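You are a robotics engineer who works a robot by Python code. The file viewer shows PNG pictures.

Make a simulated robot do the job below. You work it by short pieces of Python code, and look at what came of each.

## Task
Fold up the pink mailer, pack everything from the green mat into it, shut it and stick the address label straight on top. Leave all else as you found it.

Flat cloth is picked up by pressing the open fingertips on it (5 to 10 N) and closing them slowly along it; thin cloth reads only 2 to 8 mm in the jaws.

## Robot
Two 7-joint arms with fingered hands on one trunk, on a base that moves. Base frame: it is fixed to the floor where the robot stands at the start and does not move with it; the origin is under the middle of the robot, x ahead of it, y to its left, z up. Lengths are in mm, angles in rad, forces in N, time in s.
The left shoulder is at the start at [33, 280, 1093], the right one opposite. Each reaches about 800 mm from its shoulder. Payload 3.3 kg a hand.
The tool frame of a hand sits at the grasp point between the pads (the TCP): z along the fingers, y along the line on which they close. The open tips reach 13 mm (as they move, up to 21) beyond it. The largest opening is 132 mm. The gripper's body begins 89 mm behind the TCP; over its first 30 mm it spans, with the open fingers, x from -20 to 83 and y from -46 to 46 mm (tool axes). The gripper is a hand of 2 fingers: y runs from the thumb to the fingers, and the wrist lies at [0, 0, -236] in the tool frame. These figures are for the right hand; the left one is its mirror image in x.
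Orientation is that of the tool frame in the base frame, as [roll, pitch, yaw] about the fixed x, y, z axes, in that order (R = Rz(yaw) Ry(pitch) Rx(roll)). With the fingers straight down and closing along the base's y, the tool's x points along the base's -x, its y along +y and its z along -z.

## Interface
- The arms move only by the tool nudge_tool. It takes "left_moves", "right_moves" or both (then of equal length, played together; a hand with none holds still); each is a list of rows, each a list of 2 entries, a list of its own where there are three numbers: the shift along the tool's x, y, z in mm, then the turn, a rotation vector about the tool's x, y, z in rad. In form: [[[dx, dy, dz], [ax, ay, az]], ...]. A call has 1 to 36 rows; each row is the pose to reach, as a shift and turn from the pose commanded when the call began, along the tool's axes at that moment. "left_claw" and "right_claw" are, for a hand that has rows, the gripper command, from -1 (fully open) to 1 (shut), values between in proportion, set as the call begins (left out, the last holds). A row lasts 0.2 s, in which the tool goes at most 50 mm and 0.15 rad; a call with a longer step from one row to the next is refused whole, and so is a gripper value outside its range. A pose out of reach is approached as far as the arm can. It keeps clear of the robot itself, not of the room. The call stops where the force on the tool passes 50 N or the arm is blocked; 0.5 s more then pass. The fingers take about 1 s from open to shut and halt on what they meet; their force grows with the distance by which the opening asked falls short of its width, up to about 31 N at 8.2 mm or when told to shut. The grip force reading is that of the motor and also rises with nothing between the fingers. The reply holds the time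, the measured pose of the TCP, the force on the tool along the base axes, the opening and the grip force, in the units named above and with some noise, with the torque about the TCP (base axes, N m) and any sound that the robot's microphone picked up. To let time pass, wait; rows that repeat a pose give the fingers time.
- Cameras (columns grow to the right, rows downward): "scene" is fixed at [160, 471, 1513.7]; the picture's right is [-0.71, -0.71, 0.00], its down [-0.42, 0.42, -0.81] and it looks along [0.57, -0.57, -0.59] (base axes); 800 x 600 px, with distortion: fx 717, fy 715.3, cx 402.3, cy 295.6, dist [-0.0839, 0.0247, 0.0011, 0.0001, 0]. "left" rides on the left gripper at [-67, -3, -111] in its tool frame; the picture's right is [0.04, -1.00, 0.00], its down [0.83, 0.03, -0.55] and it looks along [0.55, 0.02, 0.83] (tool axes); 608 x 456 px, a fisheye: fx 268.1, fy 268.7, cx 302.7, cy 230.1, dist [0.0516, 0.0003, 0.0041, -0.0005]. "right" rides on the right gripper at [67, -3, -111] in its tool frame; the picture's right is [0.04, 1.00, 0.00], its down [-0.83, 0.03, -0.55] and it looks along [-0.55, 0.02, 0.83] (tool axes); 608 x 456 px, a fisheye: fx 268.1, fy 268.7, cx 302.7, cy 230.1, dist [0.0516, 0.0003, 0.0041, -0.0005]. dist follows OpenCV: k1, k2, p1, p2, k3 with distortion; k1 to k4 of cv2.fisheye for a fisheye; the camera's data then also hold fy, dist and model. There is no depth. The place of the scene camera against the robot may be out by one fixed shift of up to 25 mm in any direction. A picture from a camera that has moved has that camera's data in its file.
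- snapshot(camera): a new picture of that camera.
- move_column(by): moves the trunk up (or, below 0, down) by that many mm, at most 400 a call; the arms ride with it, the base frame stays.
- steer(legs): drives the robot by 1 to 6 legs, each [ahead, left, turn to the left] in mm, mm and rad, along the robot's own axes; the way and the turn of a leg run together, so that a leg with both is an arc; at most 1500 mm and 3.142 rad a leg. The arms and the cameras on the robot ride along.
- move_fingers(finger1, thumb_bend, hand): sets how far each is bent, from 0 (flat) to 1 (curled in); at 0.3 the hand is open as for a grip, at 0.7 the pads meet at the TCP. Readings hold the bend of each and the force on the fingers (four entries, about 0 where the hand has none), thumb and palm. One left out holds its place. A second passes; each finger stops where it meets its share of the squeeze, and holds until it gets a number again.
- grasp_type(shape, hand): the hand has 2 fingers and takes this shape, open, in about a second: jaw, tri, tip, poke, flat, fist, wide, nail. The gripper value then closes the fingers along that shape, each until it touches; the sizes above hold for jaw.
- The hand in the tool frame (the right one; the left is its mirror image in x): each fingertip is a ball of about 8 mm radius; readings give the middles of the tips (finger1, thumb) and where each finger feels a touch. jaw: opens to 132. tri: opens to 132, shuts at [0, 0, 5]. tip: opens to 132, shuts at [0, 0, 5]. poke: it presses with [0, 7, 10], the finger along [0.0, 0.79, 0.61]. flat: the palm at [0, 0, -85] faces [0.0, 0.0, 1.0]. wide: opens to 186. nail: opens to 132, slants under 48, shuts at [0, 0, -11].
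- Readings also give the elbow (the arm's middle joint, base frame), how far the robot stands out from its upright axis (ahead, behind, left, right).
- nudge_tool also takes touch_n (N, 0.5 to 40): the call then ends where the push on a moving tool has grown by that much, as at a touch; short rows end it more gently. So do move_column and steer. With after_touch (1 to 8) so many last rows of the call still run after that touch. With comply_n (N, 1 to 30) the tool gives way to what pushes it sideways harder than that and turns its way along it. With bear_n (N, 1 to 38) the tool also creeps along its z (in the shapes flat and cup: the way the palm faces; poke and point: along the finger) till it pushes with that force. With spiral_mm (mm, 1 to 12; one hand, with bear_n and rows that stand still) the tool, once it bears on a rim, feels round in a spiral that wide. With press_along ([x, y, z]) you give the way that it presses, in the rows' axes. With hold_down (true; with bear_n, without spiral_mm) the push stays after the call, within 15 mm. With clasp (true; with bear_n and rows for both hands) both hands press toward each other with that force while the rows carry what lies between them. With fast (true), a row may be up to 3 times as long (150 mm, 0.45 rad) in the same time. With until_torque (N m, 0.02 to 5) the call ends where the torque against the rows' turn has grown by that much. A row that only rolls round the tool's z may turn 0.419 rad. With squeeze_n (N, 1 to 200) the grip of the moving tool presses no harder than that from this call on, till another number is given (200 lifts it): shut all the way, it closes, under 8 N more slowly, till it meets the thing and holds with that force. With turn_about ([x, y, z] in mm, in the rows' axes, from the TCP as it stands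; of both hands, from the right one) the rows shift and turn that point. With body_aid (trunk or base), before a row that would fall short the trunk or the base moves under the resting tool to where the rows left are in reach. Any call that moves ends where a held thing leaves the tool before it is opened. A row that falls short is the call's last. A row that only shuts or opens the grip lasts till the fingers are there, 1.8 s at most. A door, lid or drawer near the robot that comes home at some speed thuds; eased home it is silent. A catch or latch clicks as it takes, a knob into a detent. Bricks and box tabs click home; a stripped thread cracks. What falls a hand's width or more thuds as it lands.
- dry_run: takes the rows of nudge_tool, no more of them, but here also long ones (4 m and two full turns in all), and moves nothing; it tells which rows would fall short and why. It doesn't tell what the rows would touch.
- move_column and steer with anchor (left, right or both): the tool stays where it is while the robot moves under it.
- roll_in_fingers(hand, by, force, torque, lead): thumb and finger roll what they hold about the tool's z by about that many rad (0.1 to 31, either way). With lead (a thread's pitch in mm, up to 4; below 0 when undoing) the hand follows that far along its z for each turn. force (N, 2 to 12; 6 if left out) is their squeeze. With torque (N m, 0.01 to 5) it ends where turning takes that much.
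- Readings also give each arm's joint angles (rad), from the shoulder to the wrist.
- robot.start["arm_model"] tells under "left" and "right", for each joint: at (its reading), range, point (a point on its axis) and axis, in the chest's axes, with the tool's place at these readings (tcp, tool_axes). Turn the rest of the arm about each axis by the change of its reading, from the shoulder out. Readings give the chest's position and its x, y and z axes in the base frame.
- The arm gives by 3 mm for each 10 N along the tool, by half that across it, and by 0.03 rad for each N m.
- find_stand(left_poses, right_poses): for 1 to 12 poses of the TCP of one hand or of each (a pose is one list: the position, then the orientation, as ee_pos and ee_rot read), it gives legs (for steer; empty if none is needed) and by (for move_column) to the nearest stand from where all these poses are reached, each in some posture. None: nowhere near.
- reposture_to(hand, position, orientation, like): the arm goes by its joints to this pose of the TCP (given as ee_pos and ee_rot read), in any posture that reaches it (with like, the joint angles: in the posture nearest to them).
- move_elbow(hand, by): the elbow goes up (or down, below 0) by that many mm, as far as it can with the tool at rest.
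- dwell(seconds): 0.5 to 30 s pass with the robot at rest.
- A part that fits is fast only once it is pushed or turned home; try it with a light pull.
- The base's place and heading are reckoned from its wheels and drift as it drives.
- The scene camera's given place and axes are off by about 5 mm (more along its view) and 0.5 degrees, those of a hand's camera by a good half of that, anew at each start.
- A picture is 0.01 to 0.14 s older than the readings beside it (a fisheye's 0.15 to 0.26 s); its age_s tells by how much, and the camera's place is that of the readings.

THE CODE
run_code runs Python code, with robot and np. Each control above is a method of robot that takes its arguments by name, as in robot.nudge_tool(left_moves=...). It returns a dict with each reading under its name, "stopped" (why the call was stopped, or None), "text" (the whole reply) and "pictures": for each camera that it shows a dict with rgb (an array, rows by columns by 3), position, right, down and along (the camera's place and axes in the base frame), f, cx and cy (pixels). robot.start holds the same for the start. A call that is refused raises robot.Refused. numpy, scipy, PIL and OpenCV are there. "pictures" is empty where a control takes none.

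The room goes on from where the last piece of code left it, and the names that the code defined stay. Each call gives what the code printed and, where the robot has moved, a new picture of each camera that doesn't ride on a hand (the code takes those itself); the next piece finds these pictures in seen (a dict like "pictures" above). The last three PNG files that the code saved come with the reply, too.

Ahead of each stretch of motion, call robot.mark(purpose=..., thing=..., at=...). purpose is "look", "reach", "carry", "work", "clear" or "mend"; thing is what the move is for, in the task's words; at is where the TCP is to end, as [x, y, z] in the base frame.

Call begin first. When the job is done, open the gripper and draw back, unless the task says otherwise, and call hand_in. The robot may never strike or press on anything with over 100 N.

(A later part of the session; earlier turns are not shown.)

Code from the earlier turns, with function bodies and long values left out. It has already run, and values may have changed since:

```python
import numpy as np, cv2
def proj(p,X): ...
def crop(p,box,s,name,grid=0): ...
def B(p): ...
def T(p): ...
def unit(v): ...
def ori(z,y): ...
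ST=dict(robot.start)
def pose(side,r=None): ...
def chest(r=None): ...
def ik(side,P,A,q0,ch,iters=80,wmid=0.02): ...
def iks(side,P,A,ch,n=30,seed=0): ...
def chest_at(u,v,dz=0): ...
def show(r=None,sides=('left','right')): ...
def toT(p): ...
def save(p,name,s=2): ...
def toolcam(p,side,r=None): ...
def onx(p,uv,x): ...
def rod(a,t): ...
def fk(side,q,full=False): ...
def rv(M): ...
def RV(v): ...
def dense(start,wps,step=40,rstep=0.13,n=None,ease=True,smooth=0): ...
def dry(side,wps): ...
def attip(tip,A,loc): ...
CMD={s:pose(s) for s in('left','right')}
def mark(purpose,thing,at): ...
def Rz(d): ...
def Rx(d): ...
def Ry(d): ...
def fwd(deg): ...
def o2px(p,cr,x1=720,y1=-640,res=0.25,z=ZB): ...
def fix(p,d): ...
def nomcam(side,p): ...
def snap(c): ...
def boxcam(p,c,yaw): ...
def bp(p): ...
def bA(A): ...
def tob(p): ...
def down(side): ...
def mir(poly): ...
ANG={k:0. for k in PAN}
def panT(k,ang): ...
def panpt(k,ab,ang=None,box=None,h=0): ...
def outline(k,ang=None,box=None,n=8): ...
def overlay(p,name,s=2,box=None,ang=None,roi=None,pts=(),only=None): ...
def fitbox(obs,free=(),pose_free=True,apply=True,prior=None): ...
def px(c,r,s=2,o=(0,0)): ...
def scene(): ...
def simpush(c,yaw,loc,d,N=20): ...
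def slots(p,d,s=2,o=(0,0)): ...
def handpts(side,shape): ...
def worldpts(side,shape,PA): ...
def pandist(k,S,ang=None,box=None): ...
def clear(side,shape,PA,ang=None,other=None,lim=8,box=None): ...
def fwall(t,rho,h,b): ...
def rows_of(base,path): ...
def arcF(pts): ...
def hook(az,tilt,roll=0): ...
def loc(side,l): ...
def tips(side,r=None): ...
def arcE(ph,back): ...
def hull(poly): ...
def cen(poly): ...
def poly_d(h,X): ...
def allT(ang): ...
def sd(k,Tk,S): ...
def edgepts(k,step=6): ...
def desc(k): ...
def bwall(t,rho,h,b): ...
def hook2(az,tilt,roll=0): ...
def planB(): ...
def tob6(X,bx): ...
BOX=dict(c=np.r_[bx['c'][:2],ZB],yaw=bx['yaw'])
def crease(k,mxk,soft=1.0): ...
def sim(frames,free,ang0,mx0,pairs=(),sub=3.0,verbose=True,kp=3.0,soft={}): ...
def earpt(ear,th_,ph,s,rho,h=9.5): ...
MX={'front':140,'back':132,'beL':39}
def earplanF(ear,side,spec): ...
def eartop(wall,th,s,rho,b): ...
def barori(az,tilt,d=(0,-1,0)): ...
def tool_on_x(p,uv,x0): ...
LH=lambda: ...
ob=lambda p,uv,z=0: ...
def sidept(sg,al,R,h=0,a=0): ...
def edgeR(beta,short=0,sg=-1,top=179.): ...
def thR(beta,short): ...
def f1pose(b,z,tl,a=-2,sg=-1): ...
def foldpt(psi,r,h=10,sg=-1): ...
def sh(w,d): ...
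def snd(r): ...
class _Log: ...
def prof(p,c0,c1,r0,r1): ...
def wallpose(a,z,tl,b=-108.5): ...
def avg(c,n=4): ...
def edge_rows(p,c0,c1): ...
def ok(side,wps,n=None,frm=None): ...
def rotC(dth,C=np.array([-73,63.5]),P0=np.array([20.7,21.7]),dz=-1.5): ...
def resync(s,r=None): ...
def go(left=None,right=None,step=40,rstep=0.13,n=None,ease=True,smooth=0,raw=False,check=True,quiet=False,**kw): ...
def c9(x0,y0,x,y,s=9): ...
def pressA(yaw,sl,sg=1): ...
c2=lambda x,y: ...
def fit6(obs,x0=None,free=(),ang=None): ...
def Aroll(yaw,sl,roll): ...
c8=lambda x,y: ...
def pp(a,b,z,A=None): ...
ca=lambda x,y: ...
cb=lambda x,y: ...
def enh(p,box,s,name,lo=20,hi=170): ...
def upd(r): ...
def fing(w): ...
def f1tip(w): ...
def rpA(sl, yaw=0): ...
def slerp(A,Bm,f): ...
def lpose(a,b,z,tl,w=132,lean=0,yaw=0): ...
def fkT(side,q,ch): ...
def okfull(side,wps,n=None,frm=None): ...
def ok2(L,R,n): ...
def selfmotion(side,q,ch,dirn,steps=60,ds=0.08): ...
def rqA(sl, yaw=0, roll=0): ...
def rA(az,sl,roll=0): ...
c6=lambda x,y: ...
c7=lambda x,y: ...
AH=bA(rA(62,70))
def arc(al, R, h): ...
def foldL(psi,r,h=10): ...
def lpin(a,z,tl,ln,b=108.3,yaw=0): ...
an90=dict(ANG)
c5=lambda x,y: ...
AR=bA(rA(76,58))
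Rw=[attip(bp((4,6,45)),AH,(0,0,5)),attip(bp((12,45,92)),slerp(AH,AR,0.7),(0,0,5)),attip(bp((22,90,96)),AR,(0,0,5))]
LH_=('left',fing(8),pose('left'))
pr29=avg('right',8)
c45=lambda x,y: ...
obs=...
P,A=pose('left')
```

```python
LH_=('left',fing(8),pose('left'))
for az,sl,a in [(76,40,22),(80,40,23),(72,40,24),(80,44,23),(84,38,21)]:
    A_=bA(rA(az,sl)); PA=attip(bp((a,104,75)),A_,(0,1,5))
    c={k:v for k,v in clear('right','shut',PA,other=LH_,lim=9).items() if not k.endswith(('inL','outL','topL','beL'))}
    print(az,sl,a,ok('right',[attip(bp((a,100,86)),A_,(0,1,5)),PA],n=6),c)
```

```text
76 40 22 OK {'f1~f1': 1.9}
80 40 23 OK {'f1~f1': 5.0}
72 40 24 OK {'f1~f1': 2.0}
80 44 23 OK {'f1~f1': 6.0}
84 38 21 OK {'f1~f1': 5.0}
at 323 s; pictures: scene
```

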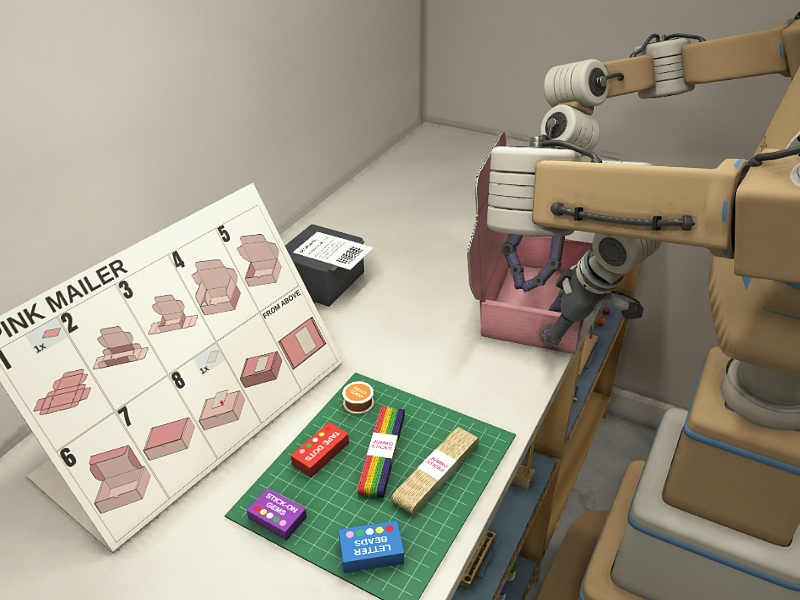

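```python
AR=bA(rA(82,40)); RT_=(0,1,5)
w=attip(bp((27,104,80)),AR,RT_)
print(clear('right','shut',attip(bp((27,104,75)),AR,RT_),other=LH_,lim=9))
mark('work','pink mailer left side wall top',w[0])
r=go(right=[attip(bp((26,100,90)),slerp(CMD['right'][1],AR,0.8),RT_),w],n=5,quiet=True)
P,A=pose('right'); print([tob(P+A@np.array(t)) for t in ST['right_fingertips']],ST['left_finger forces'])
dn=(AR.T@np.array([0,0,-1.])).tolist()
r=go(right=[w,w],n=7,bear_n=28,press_along=dn); show(sides=['left'])
P,A=pose('right'); print([tob(P+A@np.array(t)) for t in ST['right_fingertips']],ST['right_touch'])
pr30=avg('right',4); save(pr30,'R.png',2)
```

```text
{'th-lid': 6.8, 'th-beL': 6.5, 'th-outL': 4.9, 'th-topL': 1.3, 'th-inL': 2.1, 'f1-outL': 3.6, 'f1-topL': 0.9, 'f1-inL': 2.0, 'f1~f1': 9.4}
NOTE ['stops so far: 1, the hardest at 54 N']
[array([ 19. , 106.9,  78. ]), array([ 30.6, 104. ,  78.6])] [2.8, 0.0, 0.0, 0.1, 2.6, 0.1]
NOTE ['heard: click, click', 'stops so far: 1, the hardest at 54 N']
t 325.8 stopped: None {'heard': 'click, click'}
right P [ 553.2 -457.1  881.3] z [-0.01, 0.78, -0.63] y [-1.0, -0.02, -0.01] F [-3.6 -0.4 27.3] w 0.3 gf 7.8 ff [0.0, 0.0, 0.0, 0.0, 27.0, 0.1]
    q [0.951, 0.466, -1.293, 1.478, -0.824, 0.091, -0.862] elbow [ 413.6 -836.3 1109.3] tips [[0.7, 9.5, 5.9], [-0.2, -2.0, 2.9]]
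t 325.8 stopped: None {'heard': 'click, click'}
left P [ 497.3 -458.6  842.3] z [0.41, -0.2, -0.89] y [0.12, -0.96, 0.27] F [-0.9 -0.1  0.6] w 9.6 gf 3.7 ff [2.3, 0.2, 0.0, 0.2, 2.5, 0.0]
    q [1.358, -0.126, -1.974, 1.777, -1.176, -0.764, 2.047] elbow [ 470.7 -230.  1188.7] tips [[-0.2, 11.0, 4.5], [-0.1, -11.9, 4.3]]
[array([ 19.2, 106.7,  74.1]), array([ 30.3, 103.3,  76.9])] [None, [3.1, -1.2, 9.7]]
at 326 s; pictures: scene, R.png
```

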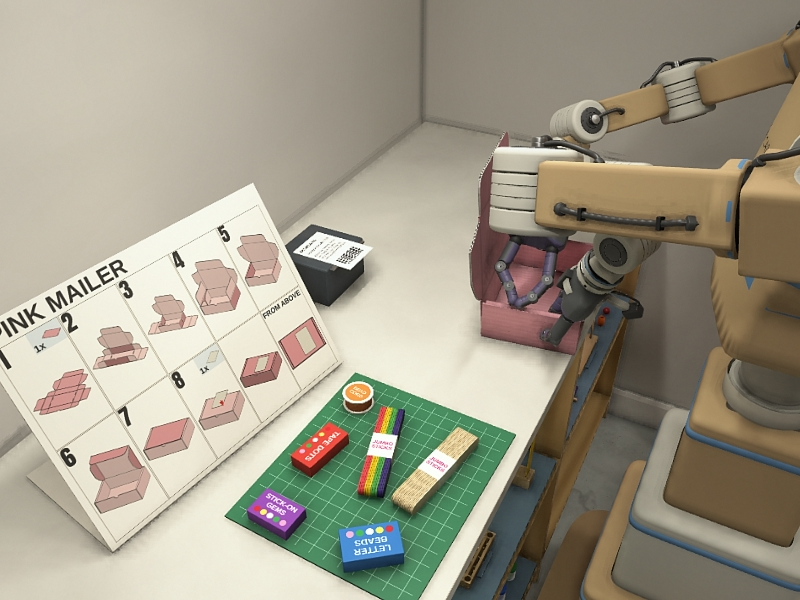

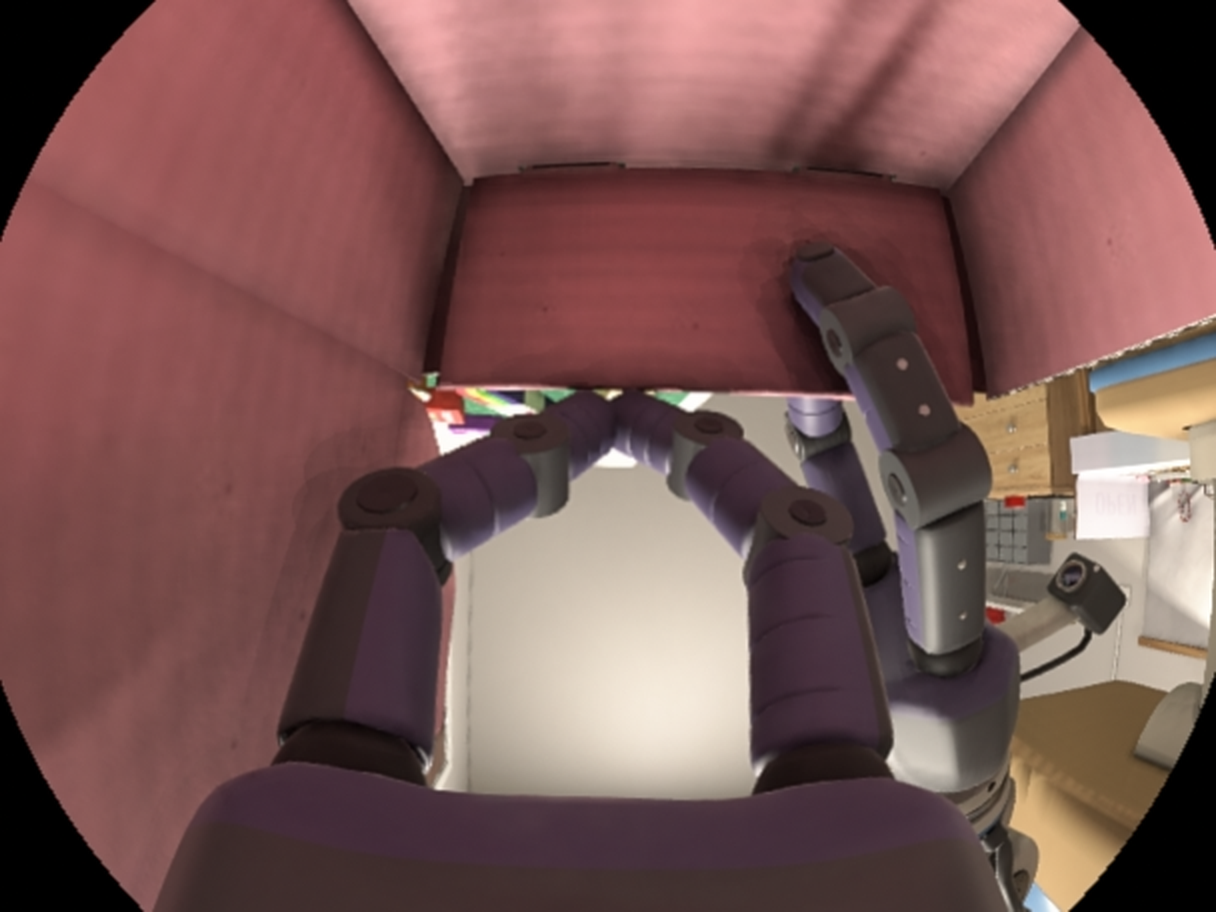

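```python
resync('right'); resync('left')
Pr,Ar=pose('right')
Rw=[(Pr+[0,-3,14],Ar),(bp((5,50,125)),Ar),(bp((-40,-70,170)),bA(rA(60,55)))]
mark('clear','pink mailer left side wall top',Rw[-1][0])
r=go(right=Rw,left=[CMD['left']],n=7,smooth=1,left_claw=1,right_claw=1,squeeze_n=11)
Pl,Al=CMD['left']; pb=tob(Pl); Ab=Rz(BOX['yaw']).T@Al
BOXold=dict(BOX); BOX['c']=np.array([585,-452,802.8]); BOX['yaw']=0.
w=(bp(pb),bA(Ab))
mark('carry','pink mailer',w[0])
try: r=go(left=[w],n=8)
except Exception: BOX.update(BOXold); raise
pl31=avg('left',2); save(pl31,'L.png',2); pr31=avg('right',2); overlay(pr31,'R.png',2)
```

```text
NOTE ['stops so far: 1, the hardest at 54 N']
t 327.7 stopped: None {}
left P [ 498.  -458.5  842.8] z [0.41, -0.2, -0.89] y [0.12, -0.96, 0.27] F [-0.4 -0.6  0.6] w 9.5 gf 5.3 ff [4.2, 0.0, 0.0, 0.1, 3.8, 0.0]
    q [1.36, -0.126, -1.972, 1.784, -1.185, -0.768, 2.058] elbow [ 469.3 -233.2 1191.6] tips [[-0.2, 11.0, 4.5], [0.0, -11.6, 4.1]]
right P [ 511.8 -637.   969.3] z [0.2, 0.52, -0.83] y [-0.93, 0.36, 0.01] F [ 0.3 -0.1  0.2] w 0.3 gf 10.8 ff [0.0, 0.0, 0.1, 0.0, 0.0, 0.1]
    q [1.094, 1.023, -1.103, 2.244, -1.162, -0.119, -0.119] elbow [ 349.1 -965.8 1195. ] tips [[-0.1, 6.9, 5.0], [0.3, -3.6, 3.9]]
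NOTE ['stops so far: 1, the hardest at 54 N']
t 329.8 stopped: None {}
left P [ 557.5 -343.5  843.5] z [0.38, -0.26, -0.89] y [-0.04, -0.96, 0.27] F [-0.2 -0.2 -0.3] w 7.9 gf 5.1 ff [3.9, 0.1, 0.1, 0.1, 4.0, 0.0]
    q [1.463, 0.389, -2.093, 1.936, -0.7, -0.654, 1.349] elbow [ 471.1  -79.3 1218.3] tips [[-0.7, 11.8, 5.0], [0.0, -11.6, 4.1]]
at 330 s; pictures: scene, L.png, R.png
```

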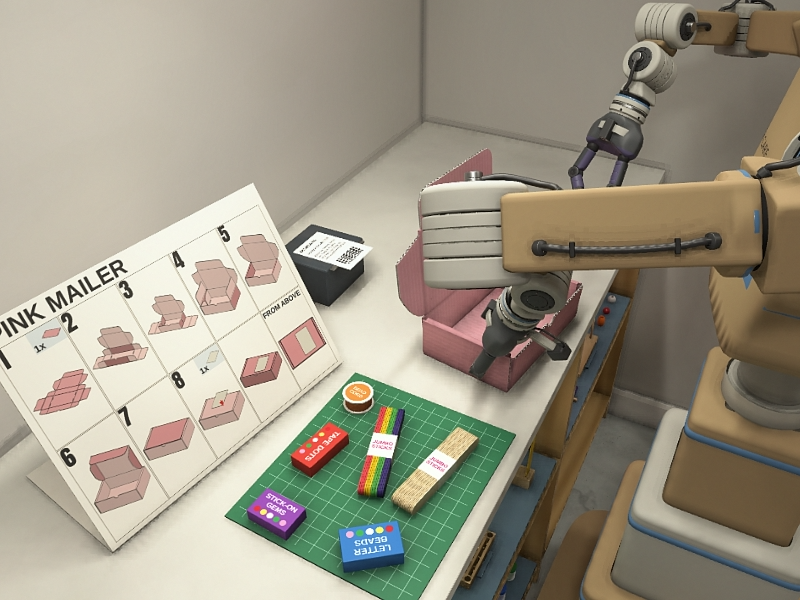

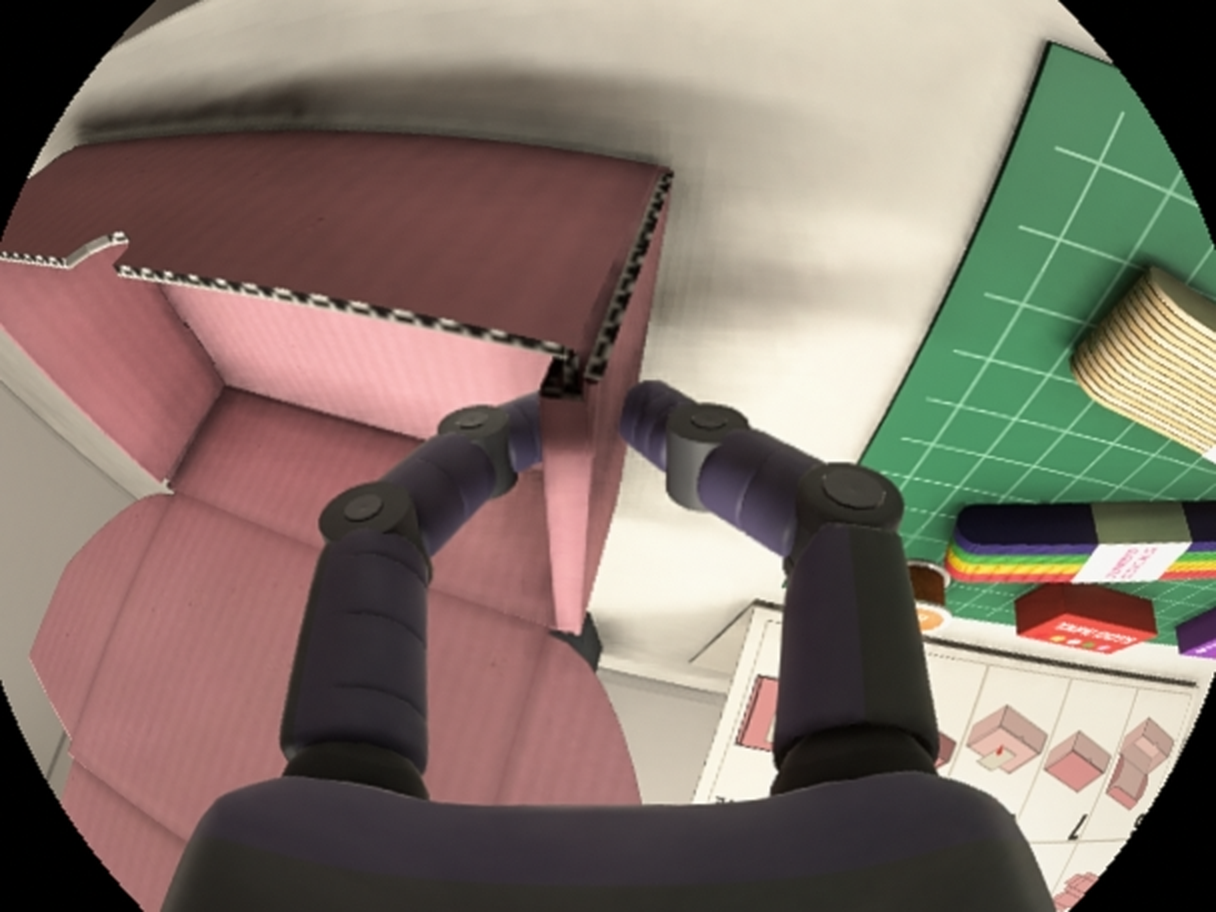

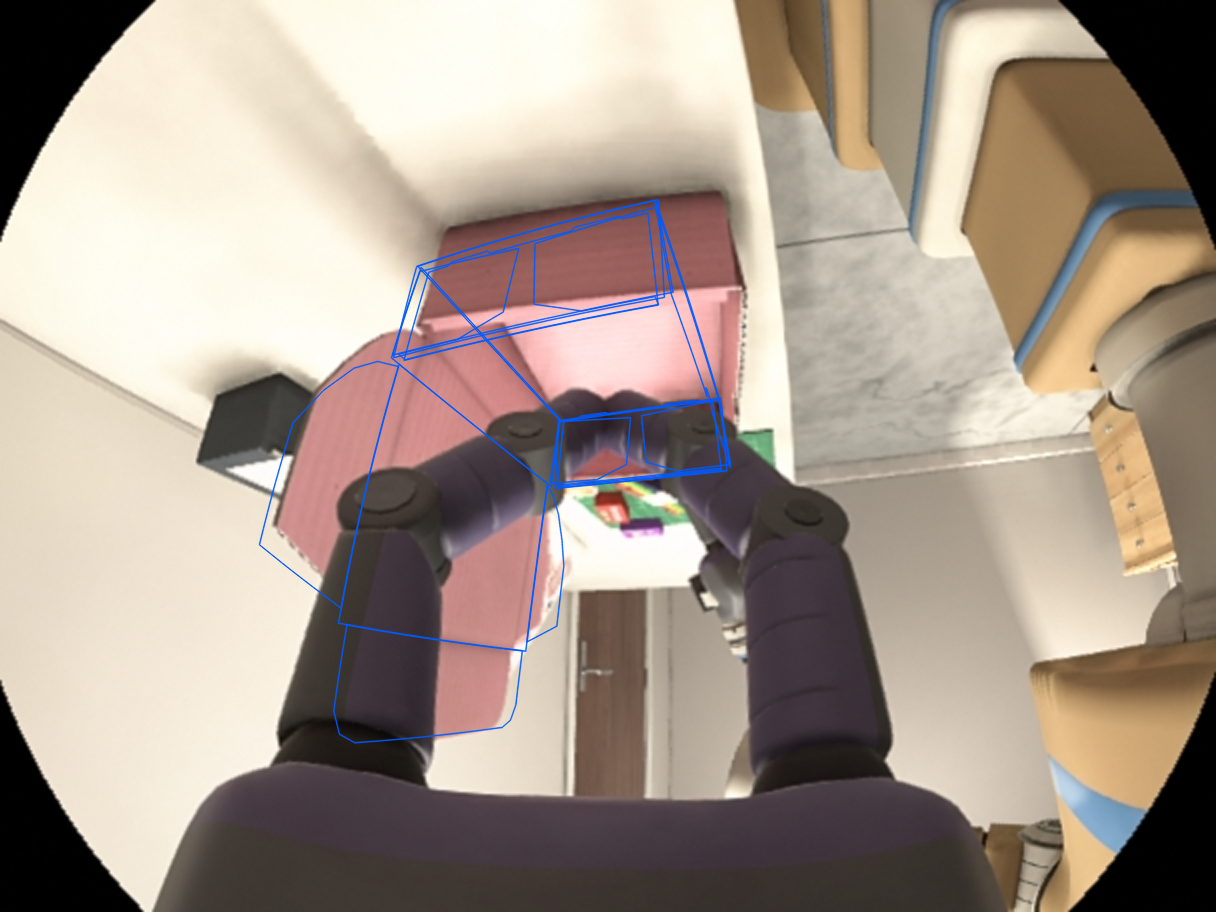

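```python
obs=[(pr31,'outR',(75,-111.5),c2(446,228)),(pr31,'outR',(-75,-111.5),c2(722,191)),(pr31,'outR',(-75,-178),c2(741,286)),(pr31,'outR',(75,-178),c2(419,318)),
(pl31,'outL',(-75,111.5),c2(670,170)),(pl31,'front',(-138,109),c2(565,350)),(pl31,'front',(-138,11),c2(119,271)),(pl31,'base',(73.5,-104.6),c2(225,386)),(pl31,'back',(138.5,-102),c2(171,493)),(pl31,'outL',(75,178),c2(580,634))]
cB,RB,anB=fit6(obs,free=('front','back'))
fitbox(obs,free=('front','back'))
ps=scene(); overlay(ps,'S.png',3,roi=(330,130,640,420))
print(tob(pose('left')[0]))
```

```text
c [ 569.  -459.4  802.8] rpy [ 0.2  0.  -8.6] {'front': np.float64(85.5), 'back': np.float64(83.6)} res [ 0.1  1.2 -1.1  1.3 -2.8  2.4  1.9  3.3 -3.  -2.4  1.7  1.5  0.4 -2.3  2.5 -1.2  1.6 -2.4 -6.3  0.5]
fit [ 569.  -459.7  802.8] -8.68 {'front': np.float64(85.6), 'back': np.float64(83.4)} res [-0.1  1.2 -1.1  1.3 -2.7  2.7  1.8  3.5 -3.4 -2.5  2.1  1.3  0.7 -2.   2.  -1.   1.4 -2.1 -6.5  0. ]
[-29.  113.1  40.7]
at 330 s; pictures: S.png
```

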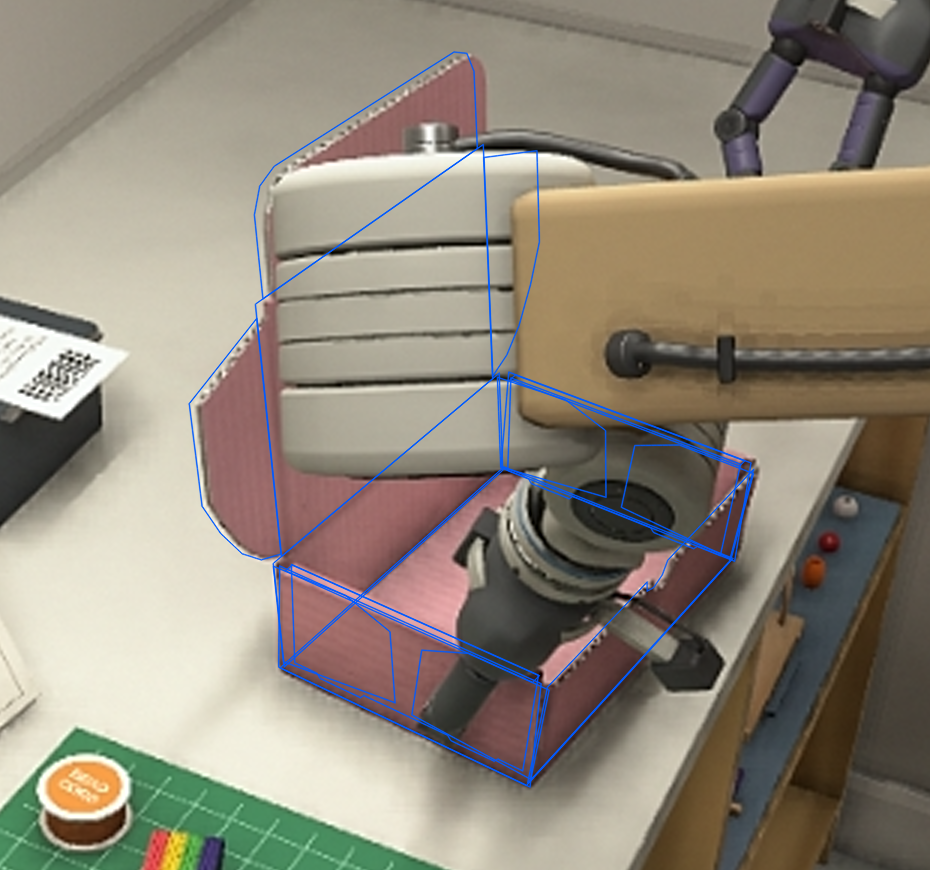

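```python
Pl,Al=CMD['left']; w=attip(Pl+Al@np.array([0,0,5.]),Rz(8)@Al,(0,0,5))
mark('carry','pink mailer',w[0])
r=go(left=[(Pl,Al),w],n=5,left_claw=1,squeeze_n=20)
pl32=avg('left',2); pr32=avg('right',2); ps=scene()
BOX['c']=np.array([586,-456.5,802.8]); BOX['yaw']=0
overlay(pr32,'R.png',2); overlay(ps,'S.png',3,roi=(330,130,640,420))
```

```text
NOTE ['stops so far: 1, the hardest at 54 N']
t 331.3 stopped: None {}
left P [ 556.2 -343.4  844.2] z [0.41, -0.21, -0.89] y [0.1, -0.96, 0.27] F [0.3 0.9 0.1] w 8.8 gf 9.1 ff [7.8, 0.0, 0.0, 0.0, 7.7, 0.0]
    q [1.461, 0.328, -2.072, 1.937, -0.827, -0.709, 1.597] elbow [ 477.3 -101.  1216.1] tips [[0.0, 11.4, 4.9], [0.0, -11.6, 4.1]]
at 331 s; pictures: scene, R.png, S.png
```

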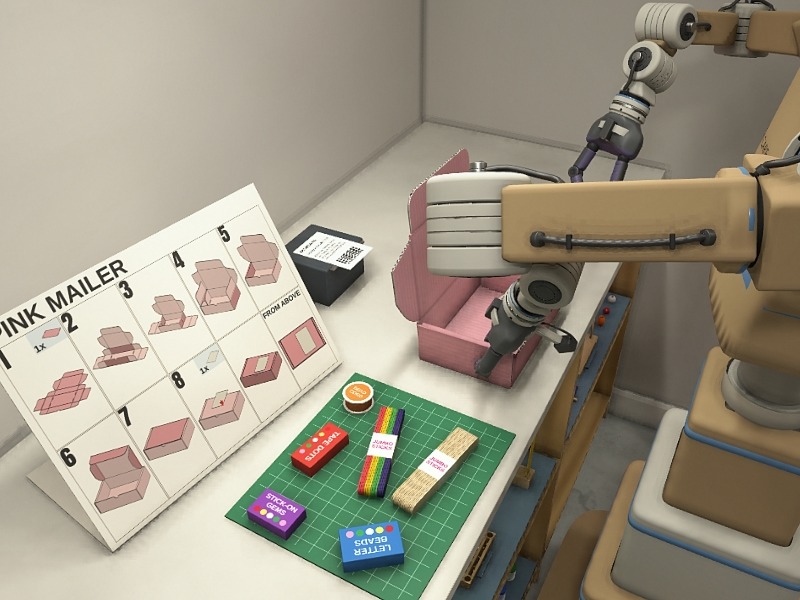

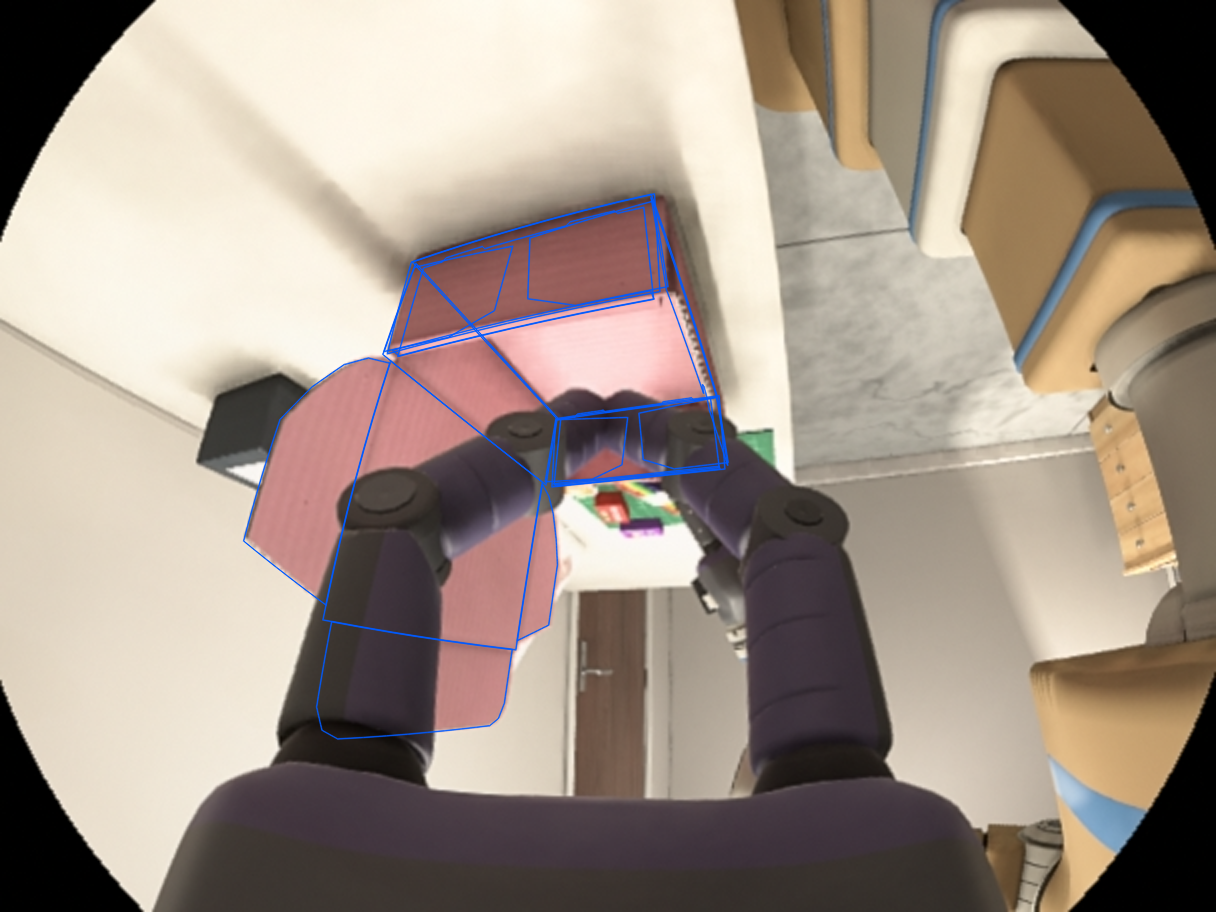

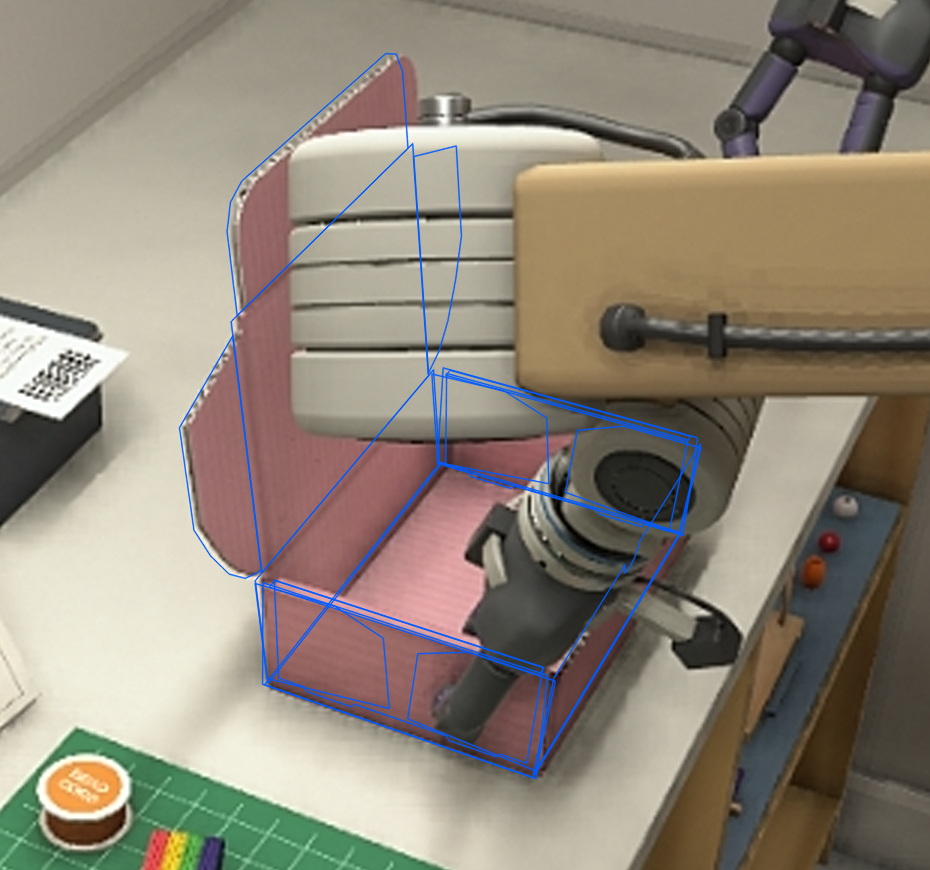

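```python
BOX['c']=np.array([583.5,-456.5,802.8])
pss=[scene() for _ in range(8)]; PS=dict(pss[0]); PS['rgb']=np.mean([p['rgb'].astype(float) for p in pss],0).astype(np.uint8)
crop(PS,(235,470,425,585),7,'S1.png'); crop(PS,(280,370,490,520),6,'S2.png')
```

```text
at 331 s; pictures: S1.png, S2.png
```

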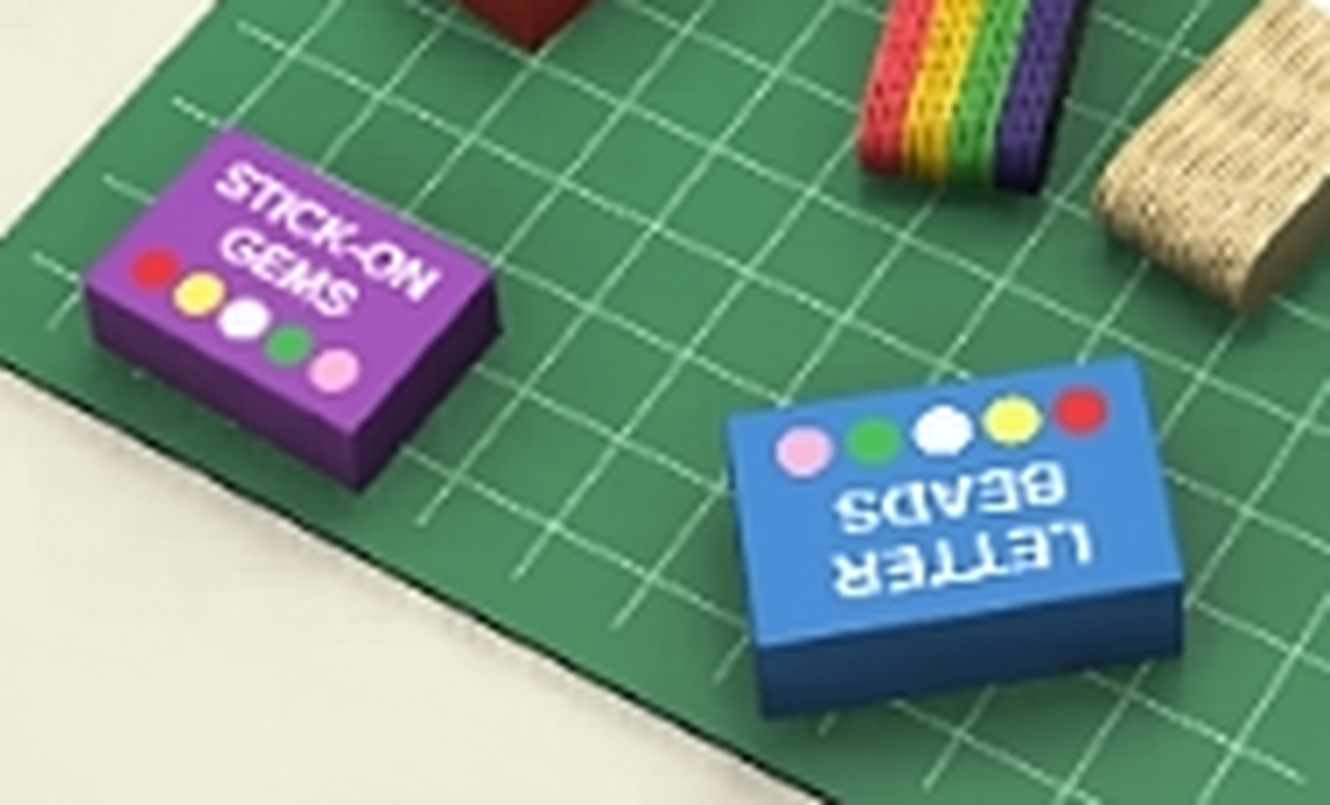

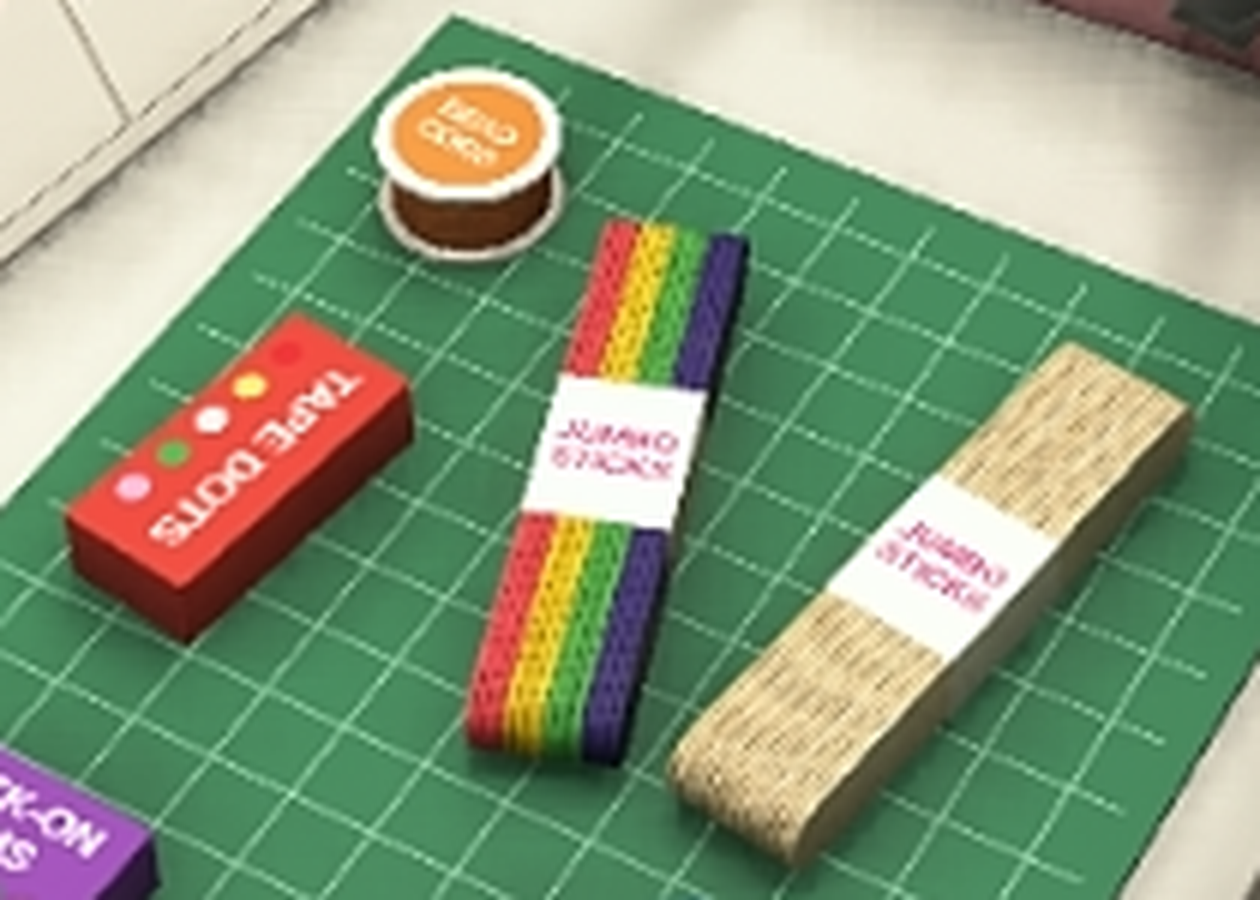

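```python
import inspect
print(BOX, ANG, MX)
show()
PS=None
ps=[scene() for _ in range(6)]; PS=dict(ps[0]); PS['rgb']=np.mean([q['rgb'].astype(float) for q in ps],0).astype(np.uint8)
save(PS,'s.png',2)
crop(PS,(220,340,520,590),5,'c.png')
```

```text
{'c': array([ 583.5, -456.5,  802.8]), 'yaw': 0} {'base': 0.0, 'front': np.float64(85.64114158128147), 'back': np.float64(83.41872727401936), 'lid': 0, 'tuck': 0.0, 'feL': 90, 'beL': 90, 'outL': 90, 'topL': 90, 'inL': 90, 'dustL': 0.0, 'feR': 90, 'beR': 90, 'outR': 90, 'topR': 90, 'inR': 90, 'dustR': 0.0} {'front': 156, 'back': 132, 'beL': 171, 'feL': 172, 'beR': 171, 'feR': 174}
t 331.3 stopped: None {}
left P [ 556.2 -343.4  844.2] z [0.41, -0.21, -0.89] y [0.1, -0.96, 0.27] F [0.3 0.9 0.1] w 8.8 gf 9.1 ff [7.8, 0.0, 0.0, 0.0, 7.7, 0.0]
    q [1.461, 0.328, -2.072, 1.937, -0.827, -0.709, 1.597] elbow [ 477.3 -101.  1216.1] tips [[0.0, 11.4, 4.9], [0.0, -11.6, 4.1]]
right P [ 511.7 -637.2  968.8] z [0.2, 0.52, -0.83] y [-0.93, 0.36, 0.01] F [ 0.7  0.9 -0.7] w 0.3 gf 10.8 ff [0.1, 0.0, 0.1, 0.1, 0.0, 0.0]
    q [1.091, 1.026, -1.105, 2.243, -1.159, -0.117, -0.124] elbow [ 345.3 -967.  1192.4] tips [[-0.1, 6.9, 5.0], [0.3, -3.6, 3.9]]
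at 331 s; pictures: s.png, c.png
```

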